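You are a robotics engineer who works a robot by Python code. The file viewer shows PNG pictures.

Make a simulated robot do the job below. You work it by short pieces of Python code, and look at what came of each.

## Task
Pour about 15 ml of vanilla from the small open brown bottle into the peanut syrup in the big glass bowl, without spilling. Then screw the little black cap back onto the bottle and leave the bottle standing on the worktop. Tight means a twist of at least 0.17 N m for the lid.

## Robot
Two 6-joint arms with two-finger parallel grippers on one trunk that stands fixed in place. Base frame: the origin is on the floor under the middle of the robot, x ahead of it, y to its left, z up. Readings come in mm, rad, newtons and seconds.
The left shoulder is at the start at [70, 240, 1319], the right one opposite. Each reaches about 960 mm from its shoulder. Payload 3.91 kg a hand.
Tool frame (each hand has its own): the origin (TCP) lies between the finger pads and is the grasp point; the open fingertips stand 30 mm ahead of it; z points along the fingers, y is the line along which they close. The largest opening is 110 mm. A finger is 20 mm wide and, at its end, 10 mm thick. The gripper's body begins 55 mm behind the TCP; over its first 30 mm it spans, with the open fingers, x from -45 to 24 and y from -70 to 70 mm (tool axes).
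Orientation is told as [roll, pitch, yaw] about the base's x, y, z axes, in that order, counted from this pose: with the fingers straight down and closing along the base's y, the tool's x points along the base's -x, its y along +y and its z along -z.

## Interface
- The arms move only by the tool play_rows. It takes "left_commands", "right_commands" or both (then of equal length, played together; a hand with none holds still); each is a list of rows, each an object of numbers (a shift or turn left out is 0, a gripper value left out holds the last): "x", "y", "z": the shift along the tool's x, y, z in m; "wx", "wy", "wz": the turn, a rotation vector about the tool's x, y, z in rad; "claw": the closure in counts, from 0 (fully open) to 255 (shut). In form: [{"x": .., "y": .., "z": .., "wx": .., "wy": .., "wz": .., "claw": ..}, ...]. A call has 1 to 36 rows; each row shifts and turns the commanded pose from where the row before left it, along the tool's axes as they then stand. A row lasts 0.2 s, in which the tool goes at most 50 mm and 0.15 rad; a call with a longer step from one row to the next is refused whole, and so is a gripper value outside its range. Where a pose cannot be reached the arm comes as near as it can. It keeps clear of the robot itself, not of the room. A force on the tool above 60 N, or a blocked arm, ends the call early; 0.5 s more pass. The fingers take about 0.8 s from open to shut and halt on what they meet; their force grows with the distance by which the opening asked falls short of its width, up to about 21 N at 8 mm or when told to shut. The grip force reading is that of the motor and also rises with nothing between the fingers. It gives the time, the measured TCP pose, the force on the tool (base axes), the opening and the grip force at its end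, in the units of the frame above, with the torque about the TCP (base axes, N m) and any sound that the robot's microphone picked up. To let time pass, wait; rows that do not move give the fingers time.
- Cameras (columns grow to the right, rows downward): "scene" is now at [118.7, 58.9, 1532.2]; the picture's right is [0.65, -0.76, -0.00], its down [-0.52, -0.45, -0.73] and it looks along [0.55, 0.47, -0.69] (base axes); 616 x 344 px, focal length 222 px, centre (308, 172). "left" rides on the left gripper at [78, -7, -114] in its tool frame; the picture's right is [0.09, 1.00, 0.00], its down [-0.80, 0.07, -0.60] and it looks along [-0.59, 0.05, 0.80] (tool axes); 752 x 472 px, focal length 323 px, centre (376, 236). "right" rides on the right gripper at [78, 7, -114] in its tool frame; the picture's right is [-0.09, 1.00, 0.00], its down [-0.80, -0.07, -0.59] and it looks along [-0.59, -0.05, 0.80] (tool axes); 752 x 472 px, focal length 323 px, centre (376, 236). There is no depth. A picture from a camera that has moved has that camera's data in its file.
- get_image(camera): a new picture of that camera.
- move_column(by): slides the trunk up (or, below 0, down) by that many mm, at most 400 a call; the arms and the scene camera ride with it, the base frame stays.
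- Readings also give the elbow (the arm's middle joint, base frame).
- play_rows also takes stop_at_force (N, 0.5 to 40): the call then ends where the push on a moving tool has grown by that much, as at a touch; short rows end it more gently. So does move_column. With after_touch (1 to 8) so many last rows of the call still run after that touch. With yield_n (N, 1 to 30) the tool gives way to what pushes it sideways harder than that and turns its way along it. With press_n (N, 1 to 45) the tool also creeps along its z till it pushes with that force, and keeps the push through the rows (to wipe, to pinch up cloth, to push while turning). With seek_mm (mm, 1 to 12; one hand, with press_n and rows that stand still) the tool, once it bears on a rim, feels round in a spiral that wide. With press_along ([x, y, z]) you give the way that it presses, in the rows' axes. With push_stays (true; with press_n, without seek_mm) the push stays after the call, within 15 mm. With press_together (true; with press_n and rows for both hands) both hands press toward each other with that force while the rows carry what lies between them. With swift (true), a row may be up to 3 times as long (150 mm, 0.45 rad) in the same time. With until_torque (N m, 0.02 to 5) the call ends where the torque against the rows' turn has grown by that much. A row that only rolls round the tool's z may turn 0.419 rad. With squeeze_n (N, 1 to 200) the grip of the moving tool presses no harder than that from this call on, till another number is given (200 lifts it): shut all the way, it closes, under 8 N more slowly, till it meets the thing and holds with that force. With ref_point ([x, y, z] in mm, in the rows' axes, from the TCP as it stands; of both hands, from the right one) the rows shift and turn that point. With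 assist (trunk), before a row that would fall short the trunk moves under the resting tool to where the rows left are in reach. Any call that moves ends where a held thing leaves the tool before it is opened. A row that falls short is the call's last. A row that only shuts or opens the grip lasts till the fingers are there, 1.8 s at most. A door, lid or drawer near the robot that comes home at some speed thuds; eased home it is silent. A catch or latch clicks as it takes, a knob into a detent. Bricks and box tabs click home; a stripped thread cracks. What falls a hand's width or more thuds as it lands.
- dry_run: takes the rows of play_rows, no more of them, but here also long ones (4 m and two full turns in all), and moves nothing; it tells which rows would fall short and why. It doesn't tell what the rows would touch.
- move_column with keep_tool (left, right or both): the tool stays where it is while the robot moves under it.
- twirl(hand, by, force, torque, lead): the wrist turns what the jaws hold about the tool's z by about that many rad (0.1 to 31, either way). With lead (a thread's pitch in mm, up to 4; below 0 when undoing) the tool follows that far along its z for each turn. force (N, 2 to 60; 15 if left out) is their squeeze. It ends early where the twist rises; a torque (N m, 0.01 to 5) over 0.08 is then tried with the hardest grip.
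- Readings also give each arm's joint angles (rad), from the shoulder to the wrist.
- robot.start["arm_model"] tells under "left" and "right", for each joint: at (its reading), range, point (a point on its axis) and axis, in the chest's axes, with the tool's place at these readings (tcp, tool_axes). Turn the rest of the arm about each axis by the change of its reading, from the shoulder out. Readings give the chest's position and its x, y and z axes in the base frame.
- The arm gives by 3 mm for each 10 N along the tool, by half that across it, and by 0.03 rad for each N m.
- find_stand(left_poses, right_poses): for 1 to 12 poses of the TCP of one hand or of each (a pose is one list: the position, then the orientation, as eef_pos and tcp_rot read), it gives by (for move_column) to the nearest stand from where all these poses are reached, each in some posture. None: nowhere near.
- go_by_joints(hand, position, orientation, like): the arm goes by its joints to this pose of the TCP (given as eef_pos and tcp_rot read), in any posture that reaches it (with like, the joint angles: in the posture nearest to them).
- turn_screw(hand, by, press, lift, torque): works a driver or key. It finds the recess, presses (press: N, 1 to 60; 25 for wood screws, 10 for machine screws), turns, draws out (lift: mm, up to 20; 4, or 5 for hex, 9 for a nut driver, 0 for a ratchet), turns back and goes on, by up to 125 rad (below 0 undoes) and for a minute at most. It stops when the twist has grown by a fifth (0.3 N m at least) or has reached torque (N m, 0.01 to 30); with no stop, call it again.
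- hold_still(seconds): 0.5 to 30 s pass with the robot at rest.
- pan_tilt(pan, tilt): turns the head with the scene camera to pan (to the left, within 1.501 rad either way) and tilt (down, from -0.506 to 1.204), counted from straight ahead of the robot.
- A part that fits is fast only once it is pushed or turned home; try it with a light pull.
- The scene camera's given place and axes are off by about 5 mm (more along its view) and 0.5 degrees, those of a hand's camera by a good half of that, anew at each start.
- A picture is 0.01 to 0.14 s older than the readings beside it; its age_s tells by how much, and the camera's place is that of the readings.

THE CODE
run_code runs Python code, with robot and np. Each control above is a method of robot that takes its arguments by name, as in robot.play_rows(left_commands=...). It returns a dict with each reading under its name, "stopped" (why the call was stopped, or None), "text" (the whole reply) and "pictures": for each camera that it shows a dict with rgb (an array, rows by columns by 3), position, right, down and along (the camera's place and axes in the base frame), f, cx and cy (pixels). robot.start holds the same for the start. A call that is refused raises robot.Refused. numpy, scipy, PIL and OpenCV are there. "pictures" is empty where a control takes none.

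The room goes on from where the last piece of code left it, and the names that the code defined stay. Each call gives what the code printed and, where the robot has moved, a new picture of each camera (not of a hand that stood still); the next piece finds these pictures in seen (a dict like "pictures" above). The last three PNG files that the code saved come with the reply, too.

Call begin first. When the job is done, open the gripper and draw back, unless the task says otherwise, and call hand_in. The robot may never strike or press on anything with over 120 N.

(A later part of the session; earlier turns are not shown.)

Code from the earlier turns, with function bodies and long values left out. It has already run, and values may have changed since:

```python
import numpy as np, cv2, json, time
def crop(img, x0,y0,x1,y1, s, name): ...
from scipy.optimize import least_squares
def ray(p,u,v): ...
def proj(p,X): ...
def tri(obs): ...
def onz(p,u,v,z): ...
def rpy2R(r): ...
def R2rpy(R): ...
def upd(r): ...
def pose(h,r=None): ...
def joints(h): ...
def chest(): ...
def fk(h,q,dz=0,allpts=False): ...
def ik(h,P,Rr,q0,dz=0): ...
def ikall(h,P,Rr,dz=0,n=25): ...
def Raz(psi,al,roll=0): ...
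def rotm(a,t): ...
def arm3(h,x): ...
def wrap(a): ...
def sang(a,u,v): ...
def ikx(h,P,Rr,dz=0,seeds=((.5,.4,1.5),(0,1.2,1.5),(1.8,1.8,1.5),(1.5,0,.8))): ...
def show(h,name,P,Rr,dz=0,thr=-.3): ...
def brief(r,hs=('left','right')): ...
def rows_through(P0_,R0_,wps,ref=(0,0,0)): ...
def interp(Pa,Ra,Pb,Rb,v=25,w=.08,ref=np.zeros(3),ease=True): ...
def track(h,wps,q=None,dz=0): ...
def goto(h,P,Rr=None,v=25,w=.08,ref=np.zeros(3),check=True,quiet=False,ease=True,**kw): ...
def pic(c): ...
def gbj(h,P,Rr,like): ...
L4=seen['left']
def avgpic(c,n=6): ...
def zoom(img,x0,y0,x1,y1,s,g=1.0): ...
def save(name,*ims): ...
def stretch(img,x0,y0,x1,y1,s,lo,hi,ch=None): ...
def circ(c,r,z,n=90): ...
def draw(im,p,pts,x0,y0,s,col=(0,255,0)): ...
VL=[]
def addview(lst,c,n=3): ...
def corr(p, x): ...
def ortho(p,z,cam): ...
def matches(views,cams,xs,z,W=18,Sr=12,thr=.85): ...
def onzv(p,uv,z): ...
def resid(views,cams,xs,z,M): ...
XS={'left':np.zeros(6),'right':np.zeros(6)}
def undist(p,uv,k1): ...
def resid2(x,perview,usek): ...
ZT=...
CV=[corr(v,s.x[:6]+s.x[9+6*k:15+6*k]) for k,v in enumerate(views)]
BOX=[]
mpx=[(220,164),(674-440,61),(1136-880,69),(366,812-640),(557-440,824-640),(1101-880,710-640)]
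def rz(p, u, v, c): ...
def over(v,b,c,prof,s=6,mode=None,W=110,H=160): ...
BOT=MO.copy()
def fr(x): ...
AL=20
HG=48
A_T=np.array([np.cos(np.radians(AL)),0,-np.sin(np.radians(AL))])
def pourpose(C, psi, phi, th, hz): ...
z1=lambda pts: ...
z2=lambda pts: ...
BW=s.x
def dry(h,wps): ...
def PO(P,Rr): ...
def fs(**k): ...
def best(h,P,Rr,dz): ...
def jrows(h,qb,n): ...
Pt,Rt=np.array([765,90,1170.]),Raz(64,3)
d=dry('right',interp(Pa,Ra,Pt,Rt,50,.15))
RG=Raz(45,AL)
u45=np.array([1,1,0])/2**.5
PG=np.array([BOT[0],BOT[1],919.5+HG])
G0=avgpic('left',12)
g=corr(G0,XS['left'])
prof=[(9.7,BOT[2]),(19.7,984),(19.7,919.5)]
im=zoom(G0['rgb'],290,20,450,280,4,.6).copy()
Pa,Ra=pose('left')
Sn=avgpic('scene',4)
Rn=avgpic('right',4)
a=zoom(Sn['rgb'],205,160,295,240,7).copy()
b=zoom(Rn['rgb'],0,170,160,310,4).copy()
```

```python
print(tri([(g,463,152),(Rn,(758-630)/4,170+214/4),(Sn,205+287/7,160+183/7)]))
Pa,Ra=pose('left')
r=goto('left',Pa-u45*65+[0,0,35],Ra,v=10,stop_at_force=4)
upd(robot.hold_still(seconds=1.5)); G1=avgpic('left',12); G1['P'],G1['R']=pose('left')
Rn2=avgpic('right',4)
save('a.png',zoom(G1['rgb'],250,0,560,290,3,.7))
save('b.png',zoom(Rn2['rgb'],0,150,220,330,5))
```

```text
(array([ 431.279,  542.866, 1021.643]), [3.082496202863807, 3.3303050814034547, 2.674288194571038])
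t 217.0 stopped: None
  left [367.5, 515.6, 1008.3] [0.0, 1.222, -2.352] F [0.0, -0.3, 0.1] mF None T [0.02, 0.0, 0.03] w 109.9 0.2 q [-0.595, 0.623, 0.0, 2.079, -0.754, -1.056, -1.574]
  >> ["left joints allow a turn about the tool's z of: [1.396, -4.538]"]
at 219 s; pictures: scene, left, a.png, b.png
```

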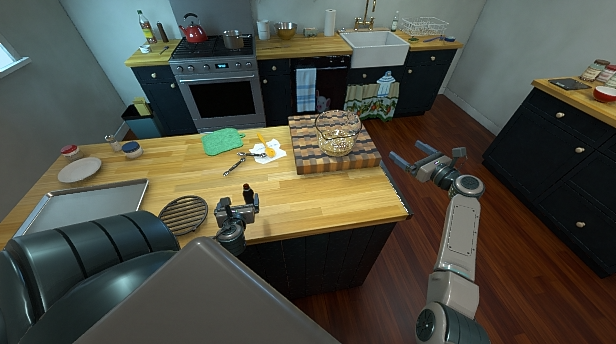

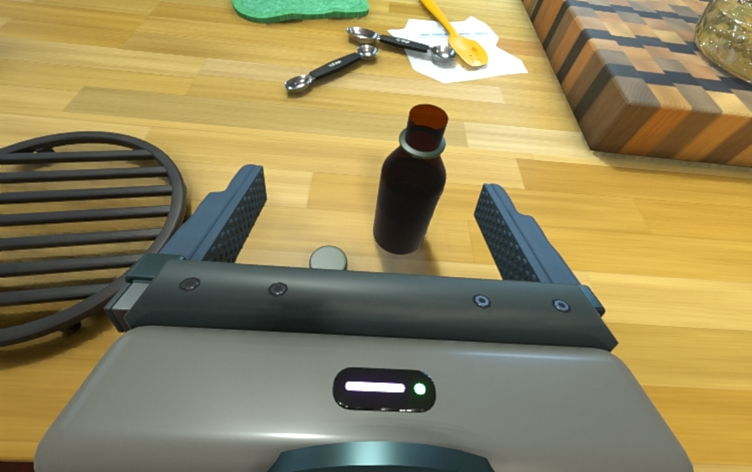

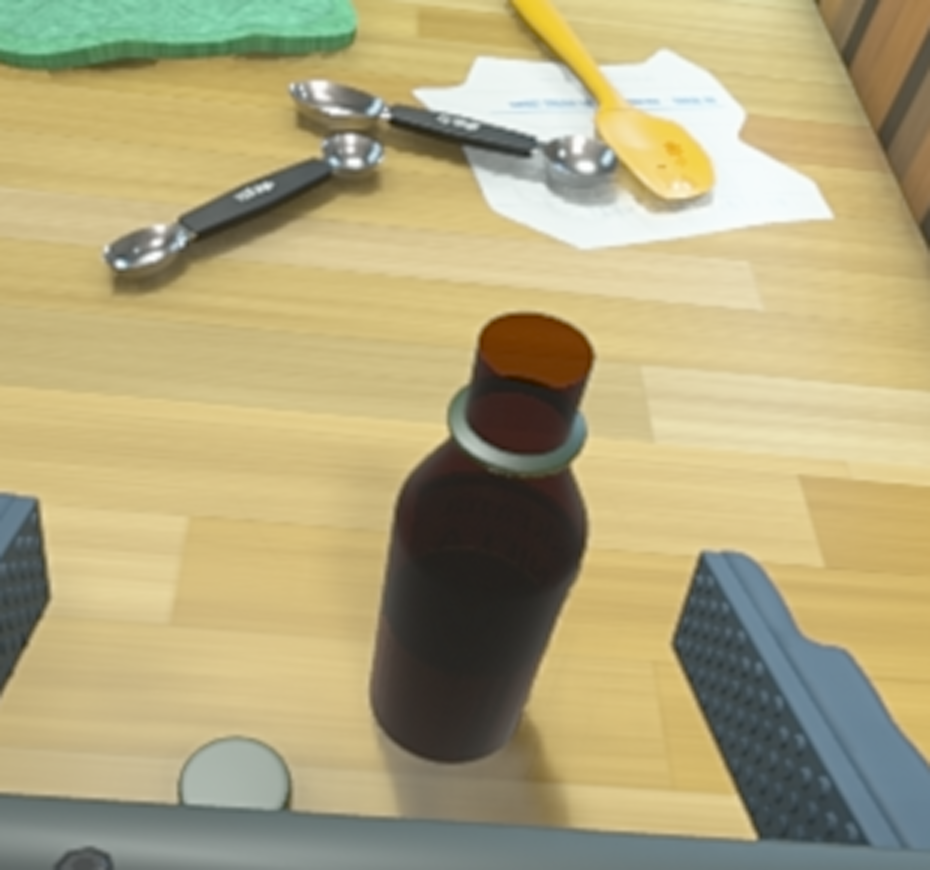

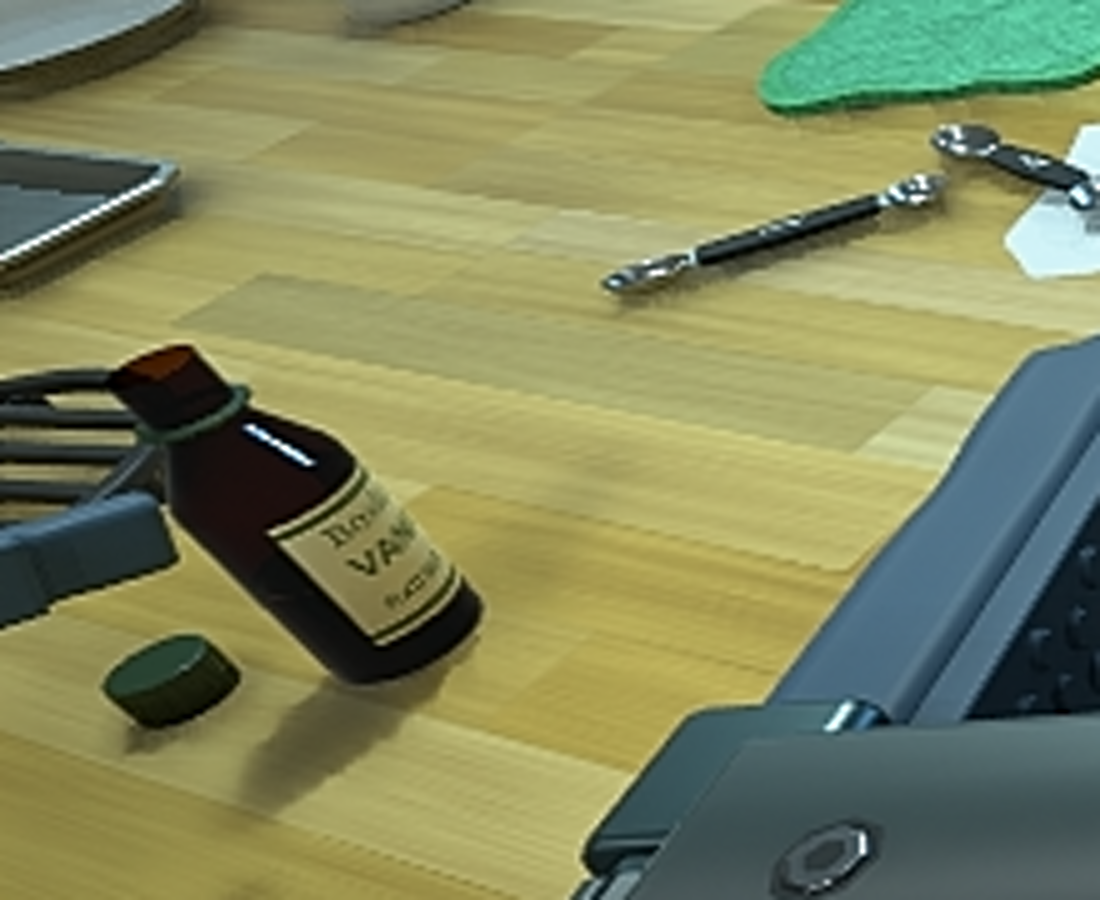

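```python
def blob(img,u,v,rad=11):
    return None
save('a.png',np.vstack([np.hstack([zoom(G1['rgb'],u-20,v-20,u+20,v+20,7,.6) for u,v in [(189,284),(278,289),(482,301),(561,305)]]),
   np.hstack([zoom(G1['rgb'],u-20,v-20,u+20,v+20,7,.6) for u,v in [(262,166),(267,200),(484,184),(474,214)]])]))
Pa,Ra=G1['P'],G1['R']
print(Ra.T@(G1['position']-Pa),Ra.T@G1['right'],Ra.T@G1['down'],Ra.T@G1['along'])
```

```text
[  79.328   -5.705 -112.793] [ 0.088  0.996 -0.001] [-0.802  0.071 -0.593] [-0.591  0.053  0.805]
at 219 s; pictures: a.png
```

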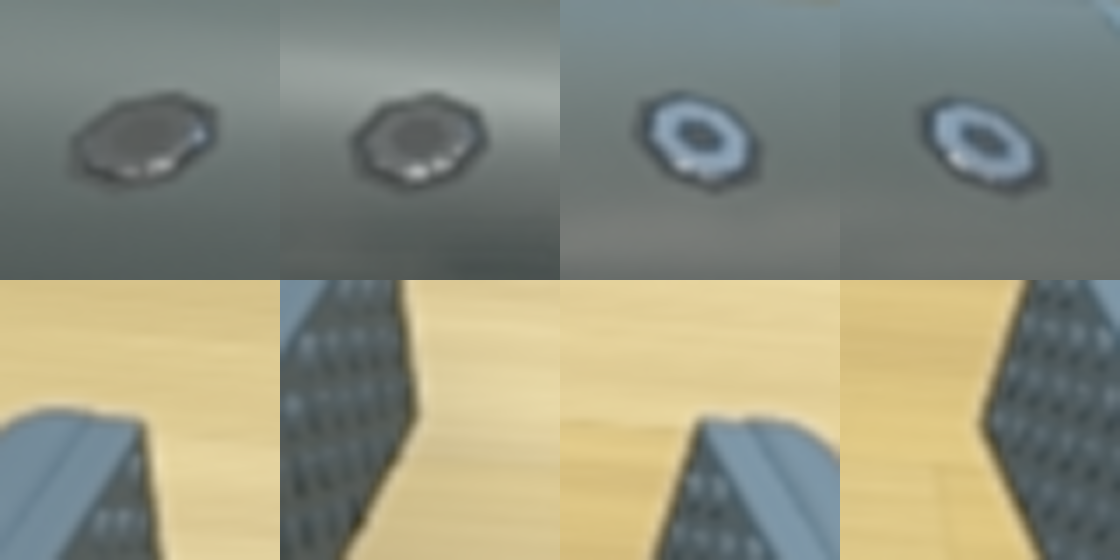

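```python
def toolcam(p,Pa,Ra):
    q=dict(p); q['position']=Ra.T@(p['position']-Pa)
    for k in ('right','down','along'): q[k]=Ra.T@p[k]
    return q
TC={'left':toolcam(G1,G1['P'],G1['R'])}
print([toolcam(v,v['P'],v['R'])['position'] for v in VL])
tips=np.array([(262.6,166.2),(266.7,199.3),(483.8,184.1),(474.3,214.7)]); scr=np.array([(189.5,283.6),(278,288.7),(481.8,300.4),(561.5,305.0)])
def gres(c,g_,tips,scr):
    a,b,z,sx,sz,y1,y2=g_
    T=np.array([[a,-b,z],[-a,-b,z],[a,b,z],[-a,b,z]]); Sx=np.array([[sx,-y2,sz],[sx,-y1,sz],[sx,y1,sz],[sx,y2,sz]])
    return np.r_[(proj(c,T)-tips).ravel()/.4,(proj(c,Sx)-scr).ravel()/.3,(a-10)/1.5,(b-55)/.4,(z-30)/3,(sx-18)/20]
views=[L4]+VL[:5]+[G0,G1]; cams=['left']*len(views); n=len(views)
M,O=matches(views,cams,XS,ZT)
x0=np.r_[XS['left'],ZT,0,0,np.zeros(6*n),10,55,30,18,-50,25,45]
sg=np.r_[2,2,2,.005,.005,.005,1e3,.05,.1,np.tile([.5,.5,.5,.002,.002,.002],n)]; mu=np.zeros(len(sg));mu[6]=918
s=least_squares(lambda x:np.r_[resid2(x,1,0).ravel()/1.2,(x[:-7]-mu)/sg,gres(corr(TC['left'],x[:6]),x[-7:],tips,scr)],x0,loss='soft_l1',f_scale=1.5,x_scale=np.r_[np.minimum(sg,3),np.ones(7)])
e=resid2(s.x,1,0); print(len(M),s.x[:3],s.x[3:6]*1000,s.x[6],np.median(np.linalg.norm(e,axis=1)),s.x[-7:]); print(gres(corr(TC['left'],s.x[:6]),s.x[-7:],tips,scr).round(1))
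print(s.x[9:-7].reshape(-1,6)*[1,1,1,1e3,1e3,1e3])
XS['left']=s.x[:6].copy(); ZT=s.x[6]; GRIP=s.x[-7:].copy()
CV=[corr(v,s.x[:6]+s.x[9+6*k:15+6*k]) for k,v in enumerate(views)]
print('old mouth',tri([(v,b[0]+p[0]/4,b[1]+p[1]/4) for v,b,p in zip(CV,BOX,mpx)]))
print('new mouth',tri([(CV[6],463,152),(CV[7],250+536/3,351/3)]))
```

```text
[array([  78.69 ,   -4.983, -111.797]), array([  79.084,   -6.01 , -113.909]), array([  78.422,   -6.51 , -113.137]), array([  80.313,   -7.246, -113.702]), array([  80.305,   -7.237, -113.414]), array([  80.172,   -6.28 , -112.325]), array([  78.916,   -6.795, -112.893]), array([  79.927,   -5.866, -112.635])]
418 [-1.091 -1.845 -0.178] [-6.74   4.514  1.776] 914.170138026314 0.5675023000730439 [  9.272  55.213  34.647  22.658 -57.405  24.955  45.516]
[-0.3  0.5  0.2  0.1  0.3 -0.2 -0.7 -0.1  0.1 -0.4 -0.  -0.3 -0.1  0.3  0.   0.4 -0.5  0.5  1.5  0.2]
[[-0.361 -0.104  1.146 -1.906  0.971  0.007]
 [ 0.064  0.039  0.025  0.016  1.041  0.494]
 [-0.522  0.009 -0.033 -0.098 -0.847 -1.922]
 [ 0.317 -1.026 -0.019  1.381  1.199  1.513]
 [-0.137 -0.292  0.611 -0.65  -2.975 -0.372]
 [ 0.195  0.654  0.079 -0.796 -0.033 -0.819]
 [ 1.374  0.989 -3.192  1.003  0.876 -1.178]
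 [ 0.241 -1.019 -0.906  1.225  0.732  0.488]]
old mouth (array([ 449.137,  597.507, 1022.819]), [0.21668607164278844, 0.7884579275650696, 0.7500716206978656, 0.7119407920981228, 0.4400496876307019, 0.2536086718463927])
new mouth (array([ 433.044,  545.234, 1020.33 ]), [0.3088686485567801, 0.30886864855671436])
at 219 s; pictures: none, as the robot has not moved
```

```python
BOT2=np.array([431.5,545,1023.])
PG=np.array([BOT2[0],BOT2[1],918.5+HG])
r=goto('left',PG-u45*60+[0,0,12],RG,v=12,quiet=True)
upd(robot.hold_still(seconds=1.5)); G2=avgpic('left',20); G2['P'],G2['R']=pose('left'); print(G2['P'])
g=corr(G2,XS['left'])
prof=[(9.7,1023),(19.7,983),(19.7,918)]
im=zoom(G2['rgb'],290,20,470,280,4,.6).copy()
for r_,z in prof: draw(im,g,circ(BOT2,r_,z),290,20,4)
save('a.png',im,stretch(G2['rgb'],290,20,470,280,4,-2,12,'rg'))
```

```text
[388.4 501.8 980.1]
at 222 s; pictures: scene, left, a.png
```

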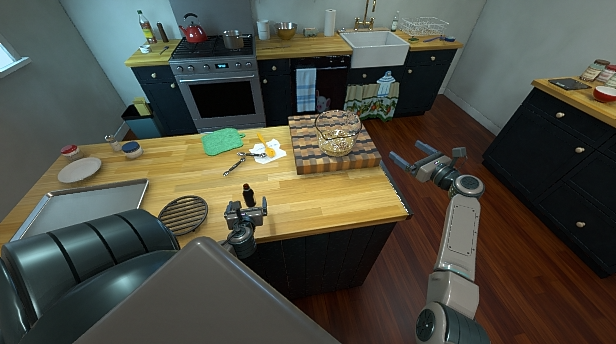

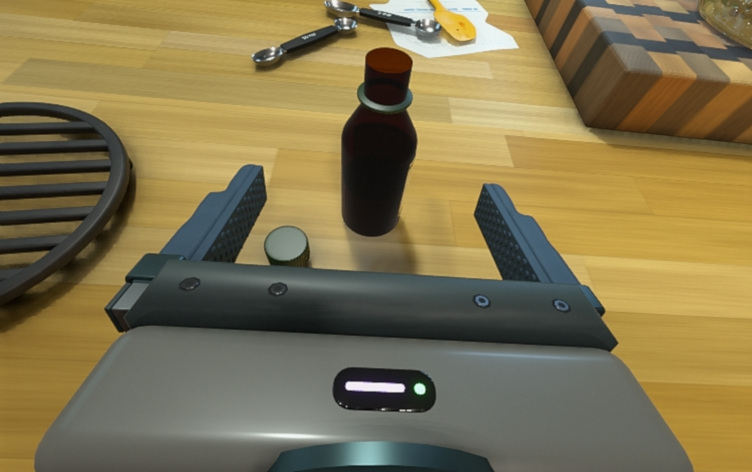

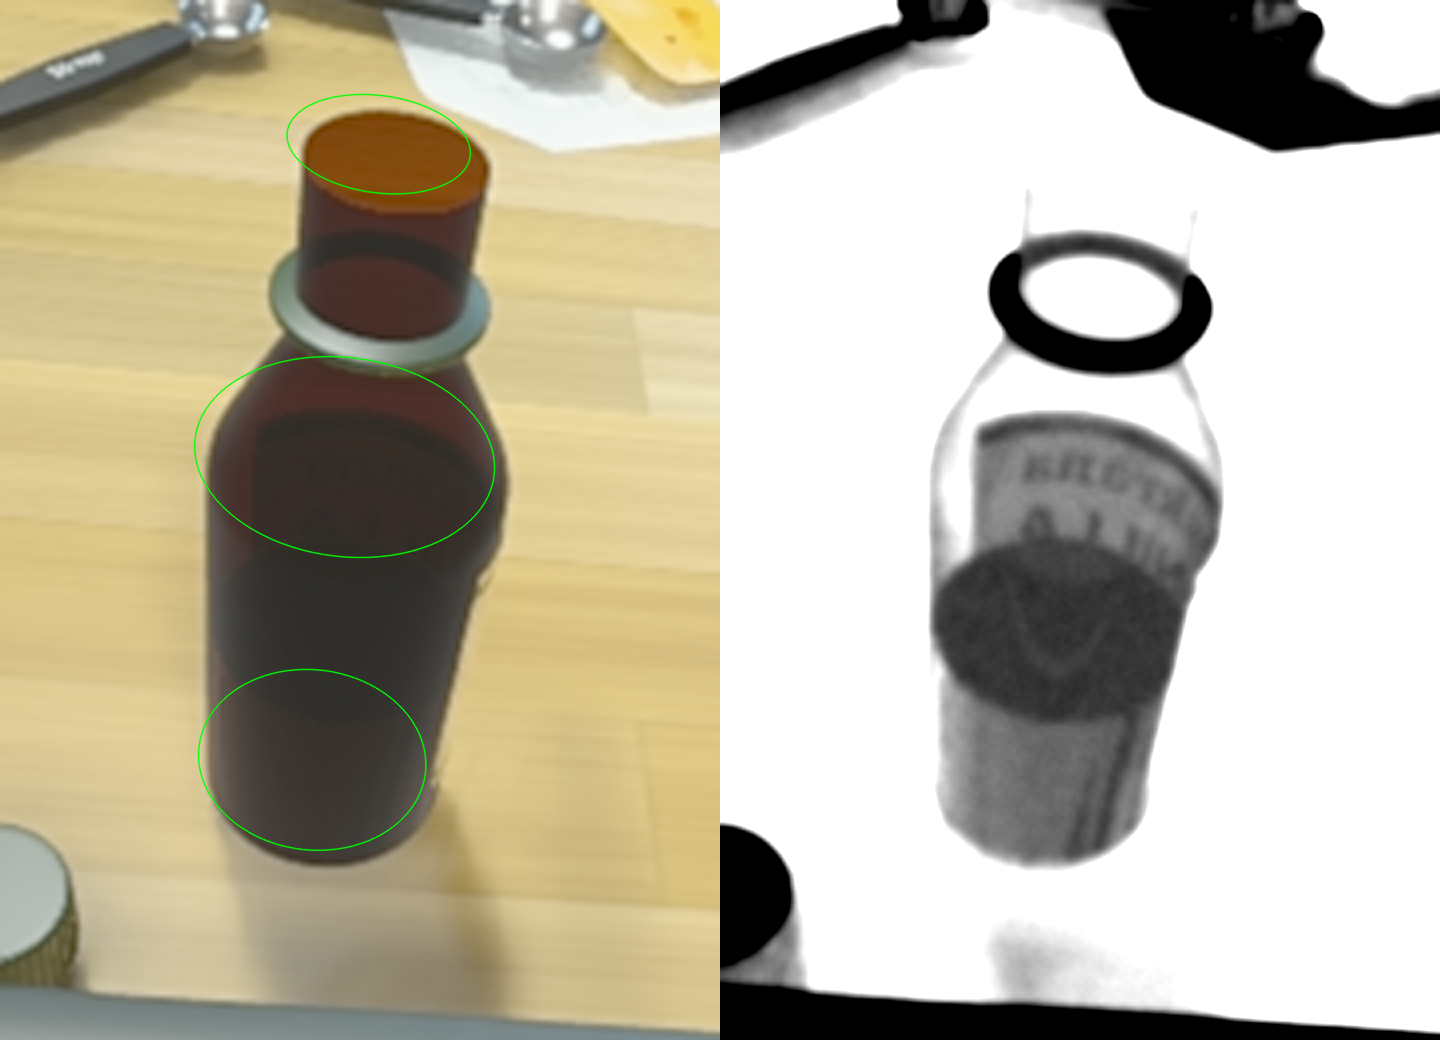

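```python
print(onz(g,290+396/4,20+161/4,1021))
PG=np.array([432.5,543.8,917.5+HG])
r=goto('left',PG,RG,v=8,stop_at_force=4)
G3=avgpic('left',3); G3['P'],G3['R']=pose('left')
g=corr(G3,XS['left']); mo=onz(g,*(lambda im:(0,0))(0),1021)
save('a.png',zoom(G3['rgb'],230,20,530,290,3,.6))
```

```text
[ 433.216  543.768 1021.   ]
t 225.3 stopped: None
  left [434.7, 544.6, 965.1] [0.001, 1.222, -2.359] F [0.2, -0.4, -1.7] mF None T [0.05, -0.01, 0.01] w 109.9 0.2 q [-0.391, 0.557, 0.0, 1.831, -0.744, -0.902, -1.628]
  >> ["left joints allow a turn about the tool's z of: [1.396, -4.538]"]
at 225 s; pictures: scene, left, a.png
```

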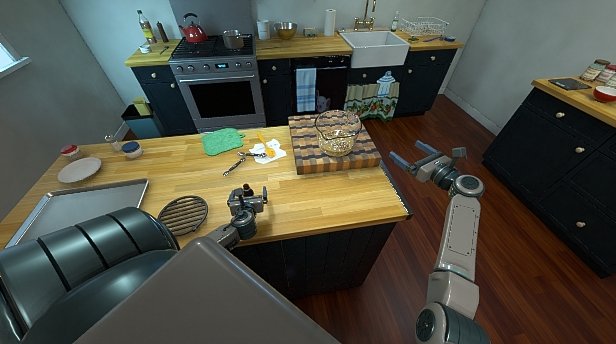

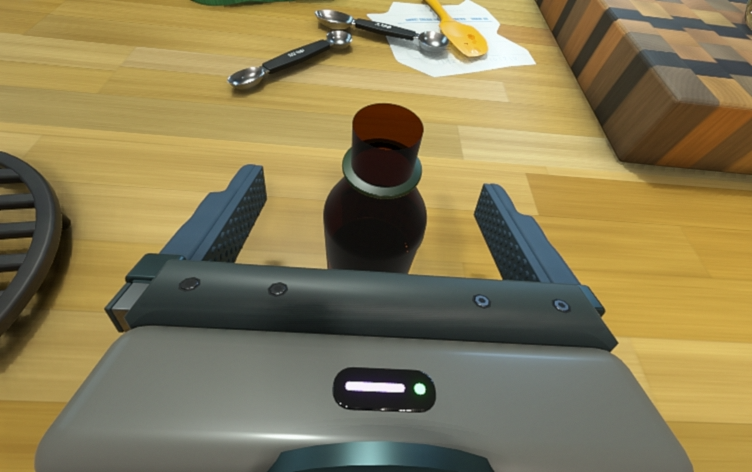

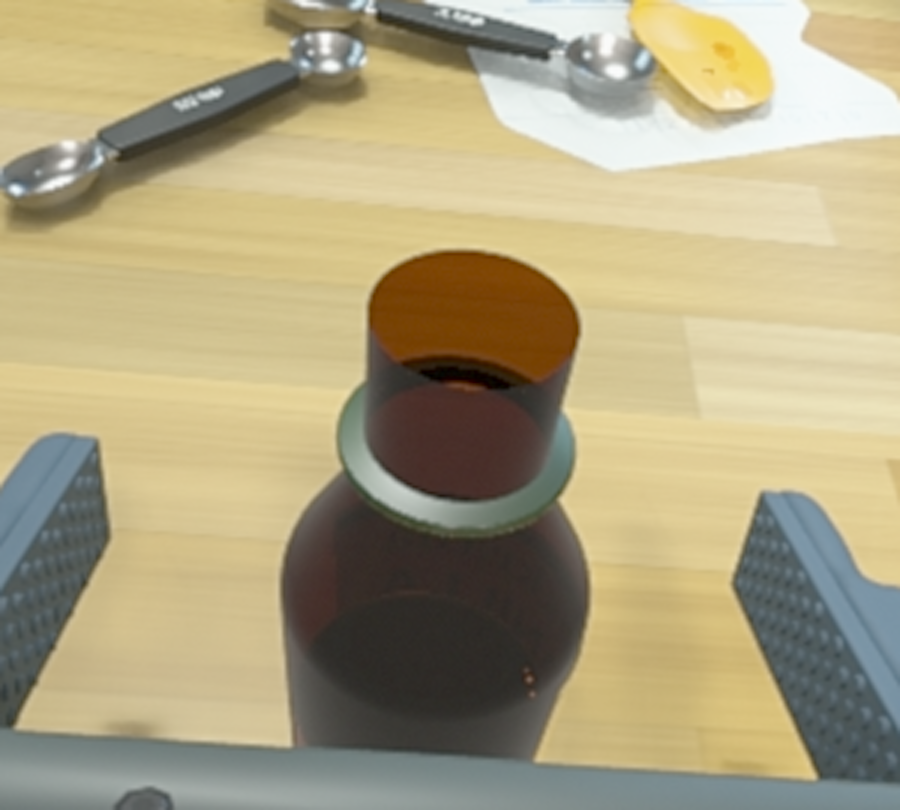

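```python
tc=corr(TC['left'],XS['left'])
o,d=ray(tc,388,126.3); t=((1021-965)-o@A_T)/(d@A_T); print('mouth in tool',o+t*d,'ideal',A_T*56)
r=upd(robot.hold_still(seconds=2)); print(r['left_mean force'])
def claw(h,width=None,c=None,n=1,**kw):
    c=float(np.clip(255*(1-width/110),0,255)) if c is None else c
    r=upd(robot.play_rows(**{h+'_commands':[dict(claw=c)]+[{} for i in range(n)]},**kw)); brief(r,(h,)); return r
r=claw('left',50)
```

```text
mouth in tool [ 51.848  -0.468 -21.283] ideal [ 52.623   0.    -19.153]
[0.0, 0.09, -0.01]
t 228.8 stopped: None
  left [434.5, 545.0, 964.9] [0.007, 1.227, -2.356] F [-0.4, 0.0, -0.5] mF [0.03, -0.06, -0.06] T [0.06, -0.04, 0.02] w 50.2 0.0 q [-0.393, 0.555, 0.0, 1.829, -0.752, -0.899, -1.62]
  >> ["left joints allow a turn about the tool's z of: [1.396, -4.538]"]
at 229 s; pictures: scene, left
```

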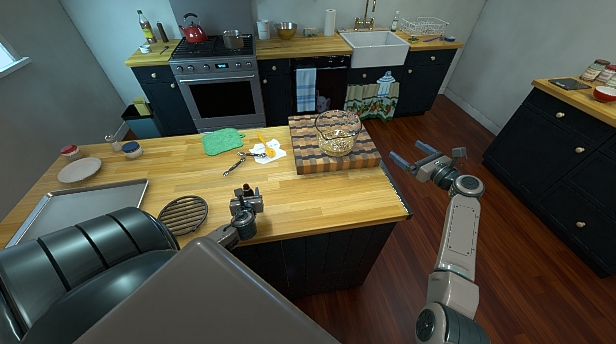

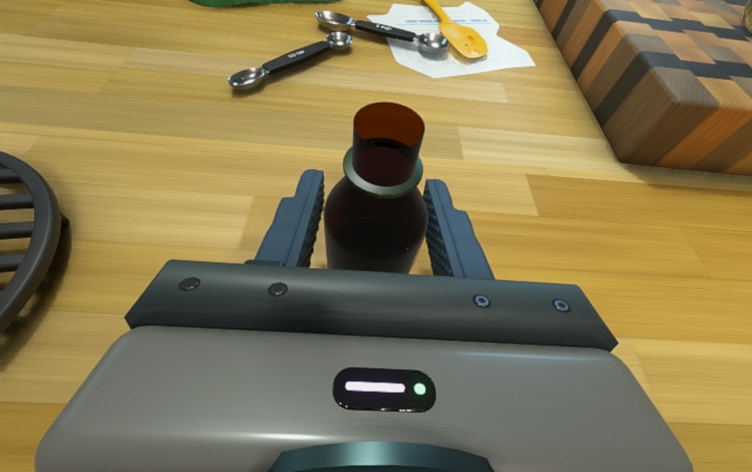

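```python
r=claw('left',c=255,n=3,squeeze_n=6)
r=claw('left',c=255,n=5,squeeze_n=200)
H0=avgpic('left',20); H0['P'],H0['R']=pose('left')
save('a.png',zoom(H0['rgb'],300,80,460,290,4,.6),stretch(H0['rgb'],300,80,460,290,4,-2,12,'rg'))
```

```text
t 230.8 stopped: None
  left [434.8, 545.0, 964.7] [0.007, 1.224, -2.355] F [-0.4, -0.8, 0.3] mF [0.1, -0.13, -0.07] T [-0.02, -0.02, 0.04] w 41.1 5.5 q [-0.391, 0.557, 0.0, 1.829, -0.747, -0.901, -1.623]
  >> ["left joints allow a turn about the tool's z of: [1.396, -4.538]"]
t 232.1 stopped: None
  left [434.2, 545.0, 964.8] [0.007, 1.222, -2.355] F [0.1, -0.3, -0.2] mF [0.27, 0.06, -0.1] T [-0.02, -0.02, 0.02] w 40.8 20.8 q [-0.393, 0.559, 0.0, 1.831, -0.744, -0.902, -1.625]
  >> ["left joints allow a turn about the tool's z of: [1.396, -4.538]"]
at 232 s; pictures: scene, left, a.png
```

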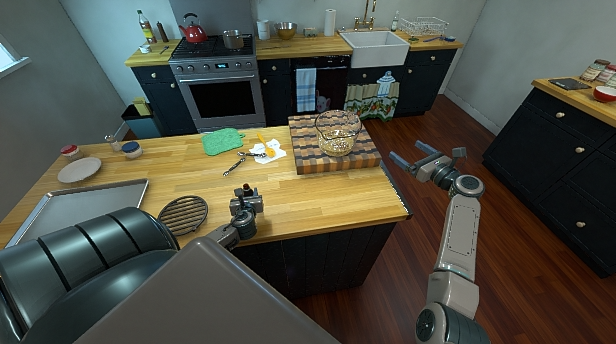

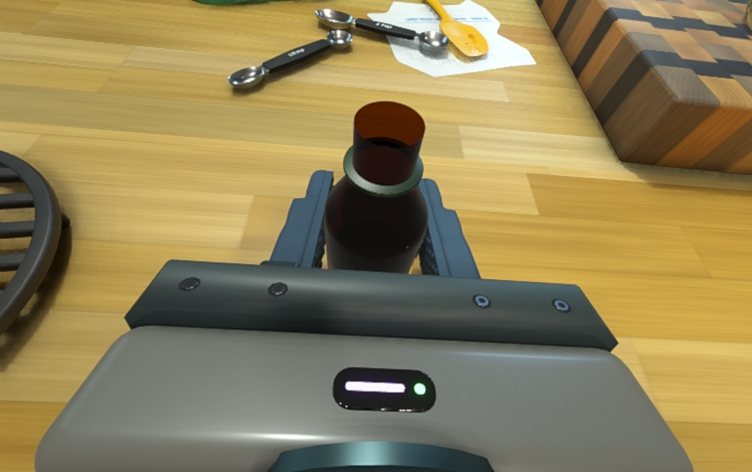

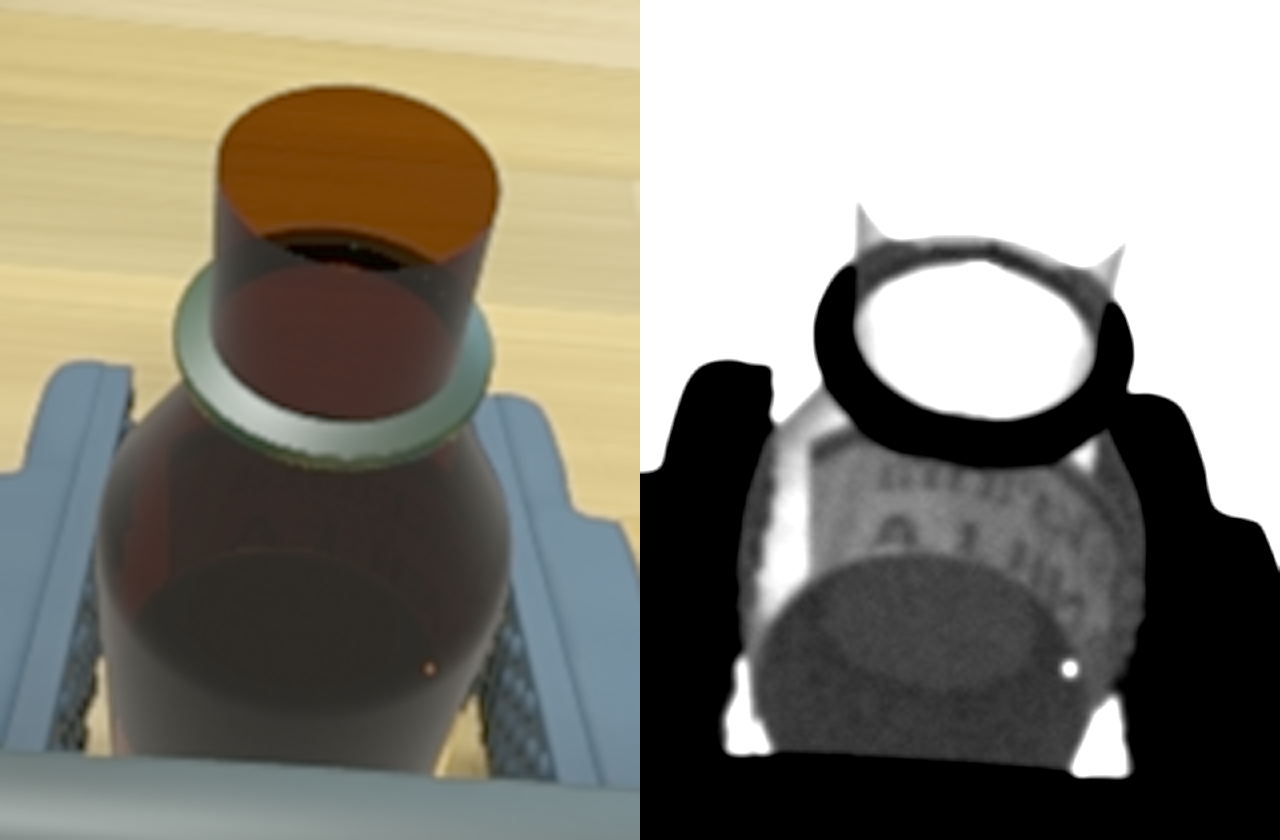

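```python
PH,RH=pose('left'); ZGRIP=PH[2]
A_T=RH.T@np.array([0,0,1.]); print('axis in tool',A_T)
r=goto('left',PH+[0,0,30],RH,v=6,quiet=True)
r=goto('left',[480,510,1100],RH,v=15,quiet=True)
RUP=lambda az: rotm([0,0,1],np.radians(az-45))@RH
r=goto('left',[720,400,1190],RUP(35),v=18)
def pourpose(th,hz,psi=10,phi=25,off=22):
    u=np.array([np.cos(np.radians(psi)),np.sin(np.radians(psi)),0]); l=np.array([-u[1],u[0],0])
    Rr=rotm(u,-np.radians(th))@RUP(psi+phi)
    return np.array([BW[0],BW[1],hz])+l*(off-58),Rr
body=np.array([[x,y,z] for x in (-45,24) for y in (-70,70) for z in (-55,-85)]+[[x,y,z] for x in (-10,10) for y in (-31,31) for z in (30,)]+[[x,y,z] for x in (-14,14) for y in (-45,45) for z in (-40,)]+[[100,y,-114] for y in (-30,20)])
for th in (0,20,40,60,75,85,92):
    P,Rr=pourpose(th,0); W=body@Rr.T
    print(th,'lowest body',W[:8,2].min().round(),'fingers',W[8:16,2].min().round(),'cam',W[16:,2].min().round(),'bottle',round(-48*np.cos(np.radians(th))-21*np.sin(np.radians(th))))
```

```text
axis in tool [ 0.94   0.002 -0.342]
t 241.3 stopped: None
  left [720.0, 401.3, 1190.1] [-0.003, 1.223, -2.536] F [-0.4, -0.3, -0.9] mF None T [0.01, 0.01, 0.03] w 40.8 20.4 q [0.428, 0.152, 0.0, 1.724, -0.511, -1.103, -2.55]
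  >> ["left joints allow a turn about the tool's z of: [0.349, -5.411]"]
0 lowest body -24.0 fingers -20.0 cam 133.0 bottle -48
20 lowest body -34.0 fingers -32.0 cam 126.0 bottle -52
40 lowest body -41.0 fingers -40.0 cam 104.0 bottle -50
60 lowest body -43.0 fingers -43.0 cam 69.0 bottle -42
75 lowest body -40.0 fingers -42.0 cam 37.0 bottle -33
85 lowest body -42.0 fingers -41.0 cam 15.0 bottle -25
92 lowest body -47.0 fingers -41.0 cam -2.0 bottle -19
at 241 s; pictures: scene, left
```

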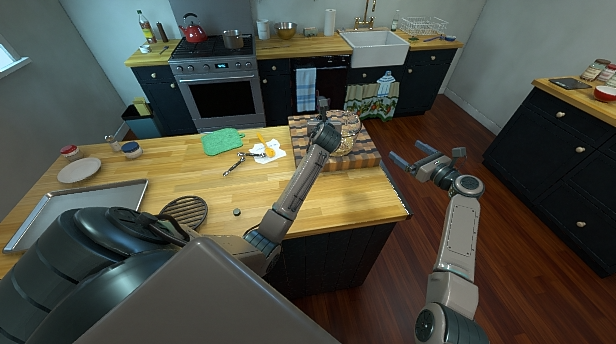

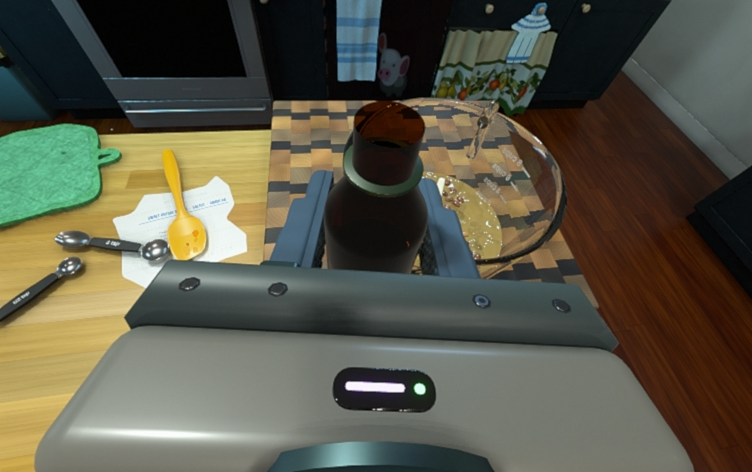

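```python
HZ=1165
P,Rr=pourpose(0,HZ)
r=goto('left',P+[0,0,22],Rr,v=15,quiet=True)
r=goto('left',P,Rr,v=8)
upd(robot.hold_still(seconds=2))
def weigh(n):
    w=[]
    for i in range(n):
        r=upd(robot.hold_still(seconds=30)); w.append(r['left_mean force'])
    return w
W0=weigh(6); print(np.array(W0).T,np.mean(W0,0))
```

```text
t 246.7 stopped: None
  left [883.2, 379.8, 1163.9] [-0.005, 1.224, -2.546] F [-0.1, 0.5, -1.3] mF None T [-0.01, -0.02, 0.0] w 40.8 20.4 q [0.799, 0.061, 0.0, 1.011, -0.733, -0.808, -2.334]
  >> ["left joints allow a turn about the tool's z of: [0.698, -5.236]"]
[[ 0.    0.    0.01 -0.02  0.06 -0.03]
 [ 0.   -0.03 -0.01  0.02  0.01  0.01]
 [-1.23 -1.23 -1.25 -1.22 -1.22 -1.22]] [ 0.003  0.    -1.228]
at 429 s; pictures: scene, left
```

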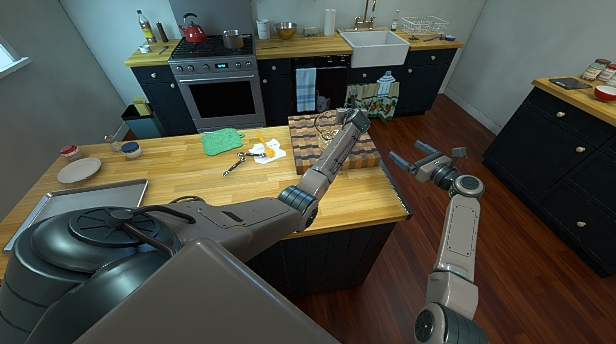

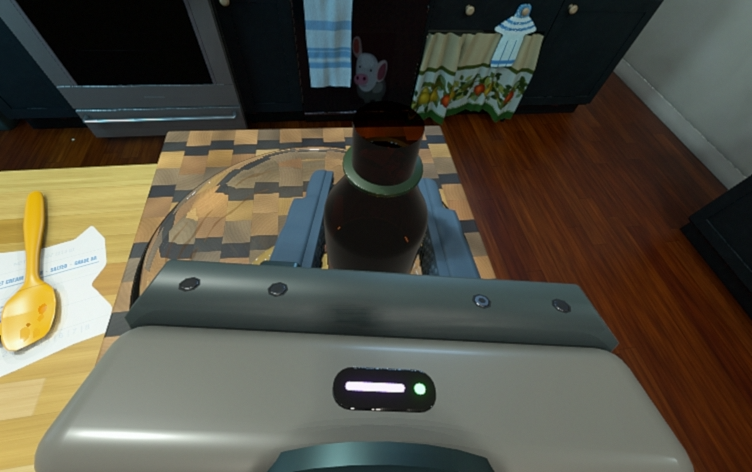

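```python
W0+=weigh(6); print(np.array(W0).T,np.mean(W0,0),np.std(W0,0,ddof=1)/len(W0)**.5)
H1=avgpic('left',24); H1['P'],H1['R']=pose('left'); Rw0=avgpic('right',8)
save('a.png',zoom(H1['rgb'],300,80,460,290,4,.6),stretch(H1['rgb'],300,80,460,290,4,-2,12,'rg'))
save('b.png',zoom(Rw0['rgb'],220,0,480,230,4,.7))
```

```text
[[ 0.    0.    0.01 -0.02  0.06 -0.03 -0.01  0.06  0.01  0.03  0.02 -0.02]
 [ 0.   -0.03 -0.01  0.02  0.01  0.01  0.01 -0.09  0.04  0.03  0.02 -0.03]
 [-1.23 -1.23 -1.25 -1.22 -1.22 -1.22 -1.2  -1.22 -1.2  -1.24 -1.25 -1.26]] [ 0.009 -0.002 -1.228] [0.008 0.01  0.005]
at 609 s; pictures: scene, a.png, b.png
```

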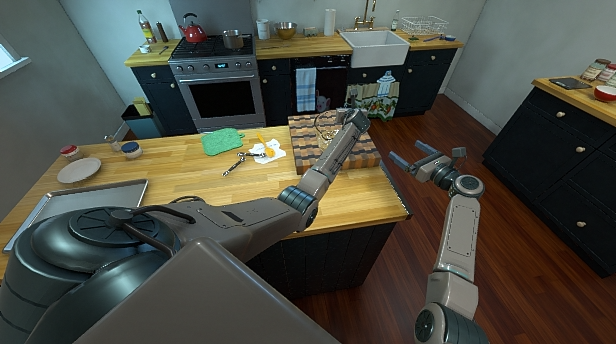

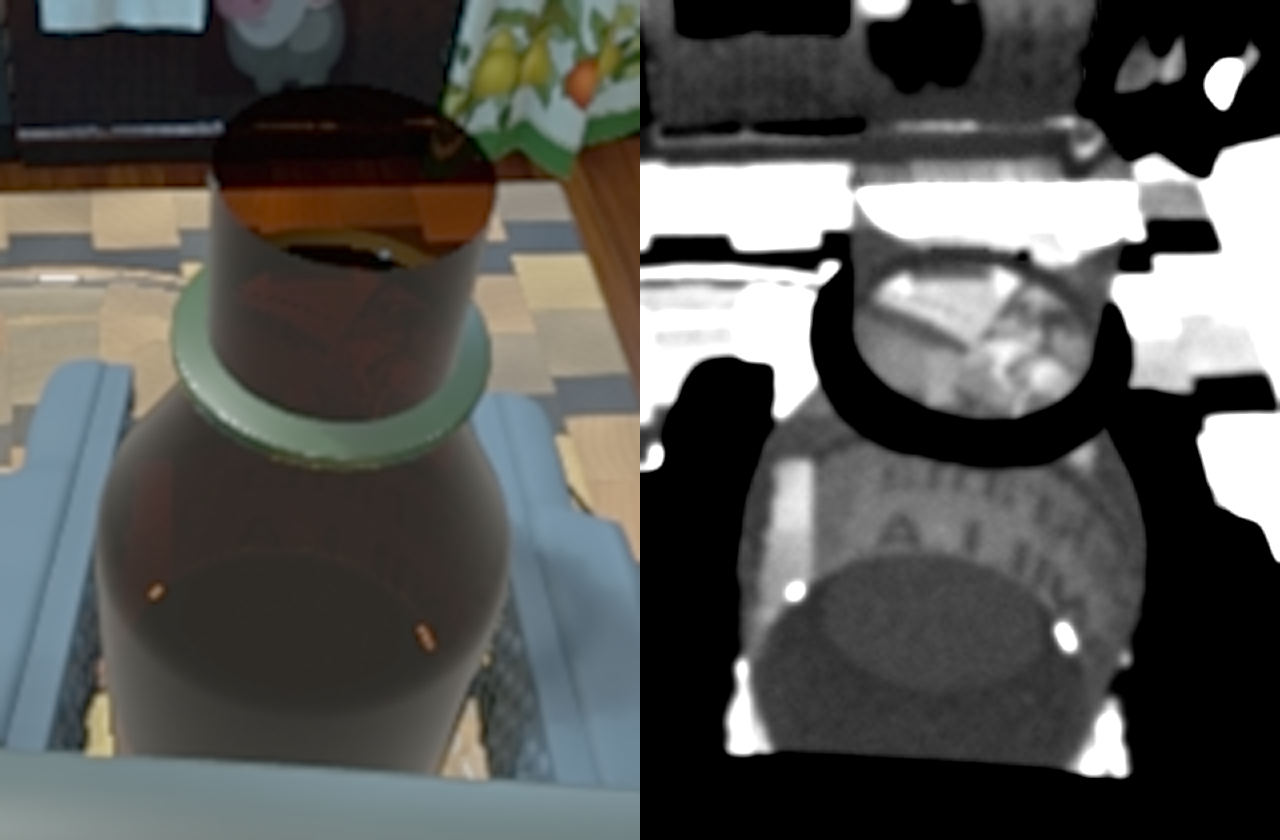

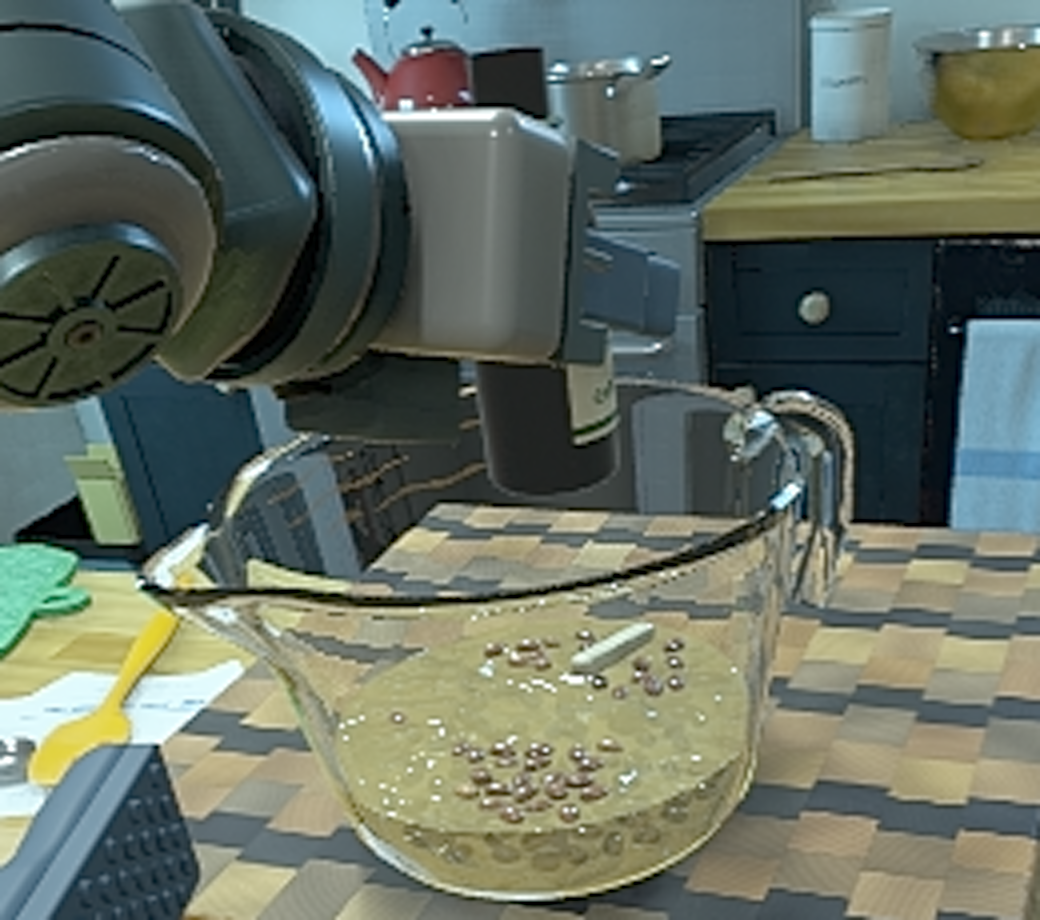

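```python
def Vkeep(th,Rb=19.6,rn=9.3,h0=2,h1=66.5,h2=88,H=108,head=0):
    h=np.linspace(h0,H,600); r_=np.interp(h,[0,h1,h2,H],[Rb,Rb,rn,rn])
    t=np.radians(th); s_=-rn+((H-h)*np.cos(t)+head)/np.sin(t)   # liquid where x<s
    c=np.clip(s_/r_,-1,1); A=r_**2*(np.pi-np.arccos(c)+c*np.sqrt(1-c*c))
    return np.trapezoid(A,h)/1000
print('V0',np.pi*19.6**2*35/1000)
for th in range(76,93,1): print(th,round(Vkeep(th),1),round(Vkeep(th,head=1.5),1),round(Vkeep(th,Rb=18.6,rn=8.3),1))
# bottle in the tool frame
tc=corr(TC['left'],XS['left']+[0,0,-3,0,0,0])
e1=np.array([0,1.,0]); e2=np.cross(A_T,e1); 
def tcirc(c0,r_,h,n=120):
    t=np.linspace(0,2*np.pi,n); return c0+A_T*h+r_*(np.outer(np.cos(t),e1)+np.outer(np.sin(t),e2))
o,d=ray(tc,300+359/4,80+176/4); t=93/(d@tc['along']); MT=o+t*d; print('mouth in tool',MT,MT@A_T,MT@e2)
C0=MT-A_T*108
im=stretch(H1['rgb'],300,80,460,290,5,0,9,'rg').copy(); im2=zoom(H0['rgb'],300,80,460,290,5,.6).copy()
for r_,h in [(10,108),(20.4,66.5)]: draw(im2,tc,tcirc(C0,r_,h),300,80,5)
for h in (37,25): draw(im,tc,tcirc(C0,19.6,h),300,80,5)
save('a.png',im2,im)
```

```text
V0 42.24059818310693
76 67.3 71.9 63.7
77 64.0 68.7 60.8
78 60.6 65.4 57.8
79 57.1 62.0 54.5
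80 53.5 58.5 51.2
81 49.9 54.9 47.8
82 46.2 51.3 44.4
83 42.6 47.6 41.0
84 39.0 43.9 37.5
85 35.4 40.3 34.1
86 31.8 36.7 30.7
87 28.3 33.1 27.3
88 24.9 29.5 24.1
89 21.6 26.1 20.9
90 18.4 22.7 17.8
91 15.3 19.5 14.8
92 12.4 16.3 12.0
mouth in tool [ 53.286   0.033 -20.463] 57.070500367694414 -1.0199474335797907
at 609 s; pictures: a.png
```

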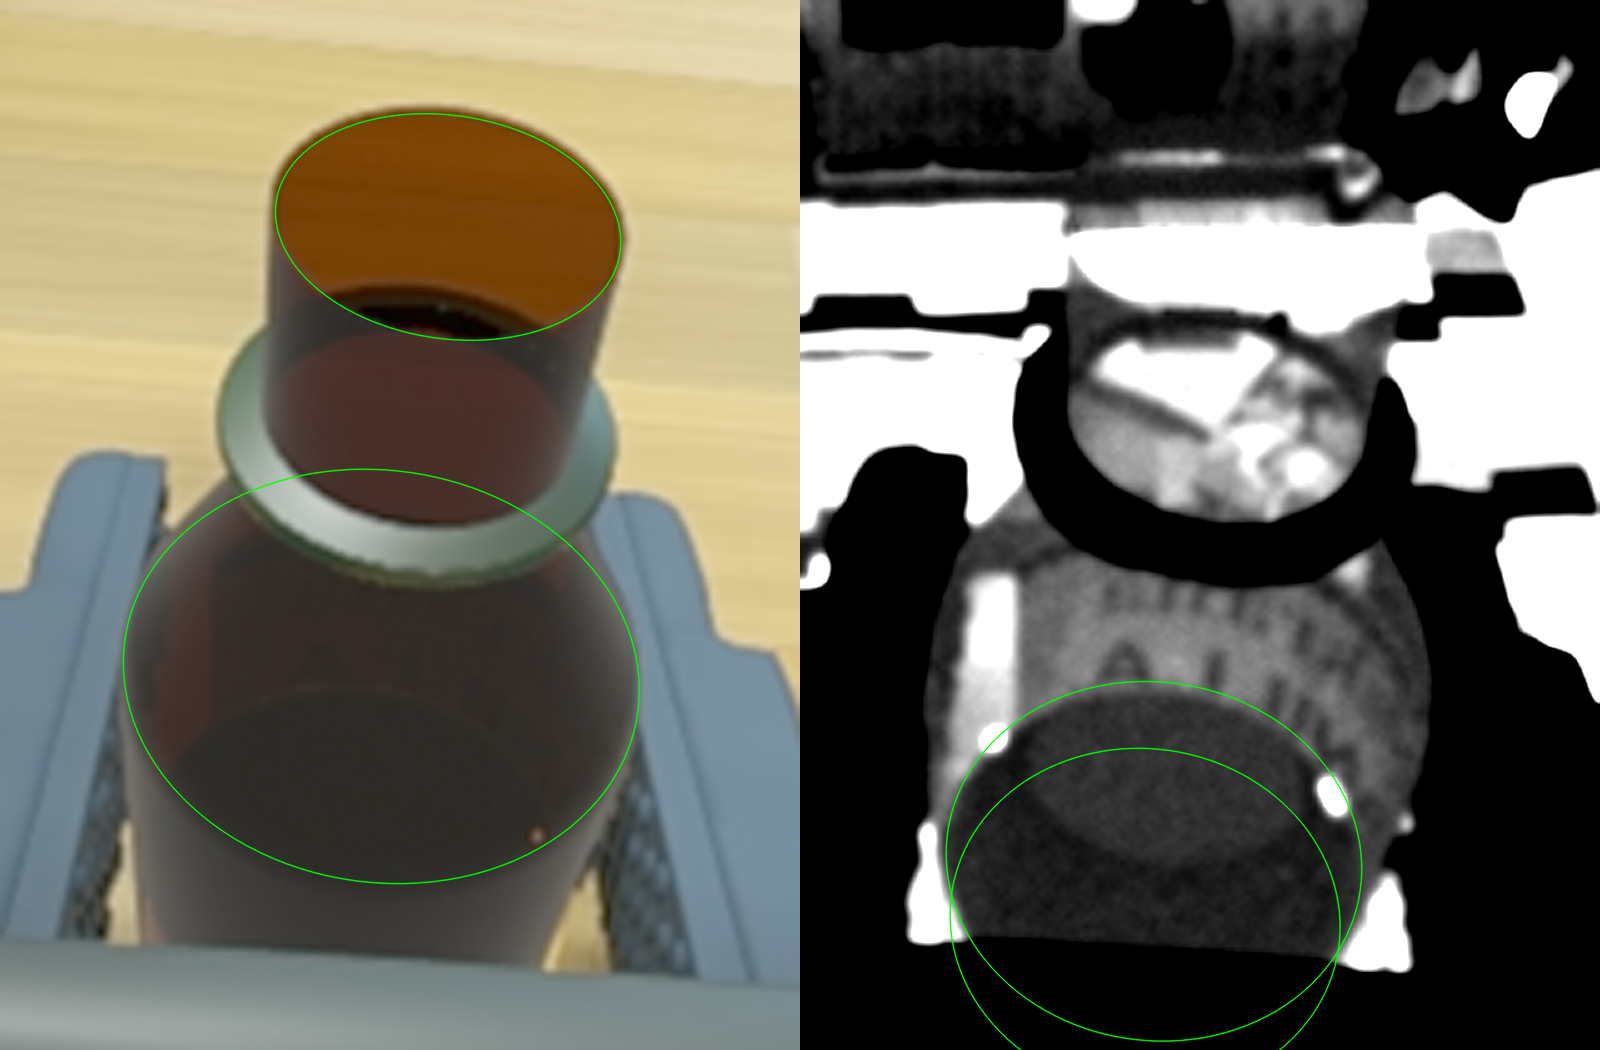

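```python
def tilt():
    P,Rr=pose('left'); a=Rr@A_T; return np.degrees(np.arccos(a[2])), P+Rr@MT
r=goto('left',*pourpose(68,HZ),w=.045)
upd(robot.hold_still(seconds=1.5)); print(tilt(),BW)
a=avgpic('left',4); b=avgpic('right',4)
save('a.png',zoom(b['rgb'],220,0,480,230,4,.7))
```

```text
t 615.1 stopped: None
  left [885.3, 382.1, 1167.9] [1.045, 0.222, -1.719] F [-0.8, 0.9, -1.0] mF None T [0.05, -0.02, 0.01] w 40.4 20.2 q [0.791, 0.243, 0.0, 1.079, 0.342, -0.827, -2.007]
  >> ["left joints allow a turn about the tool's z of: [0.873, -4.887]"]
(np.float64(67.87894821227457), array([ 874.974,  433.935, 1189.594])) [ 877.935  416.498 1102.475   98.108]
at 617 s; pictures: scene, left, a.png
```

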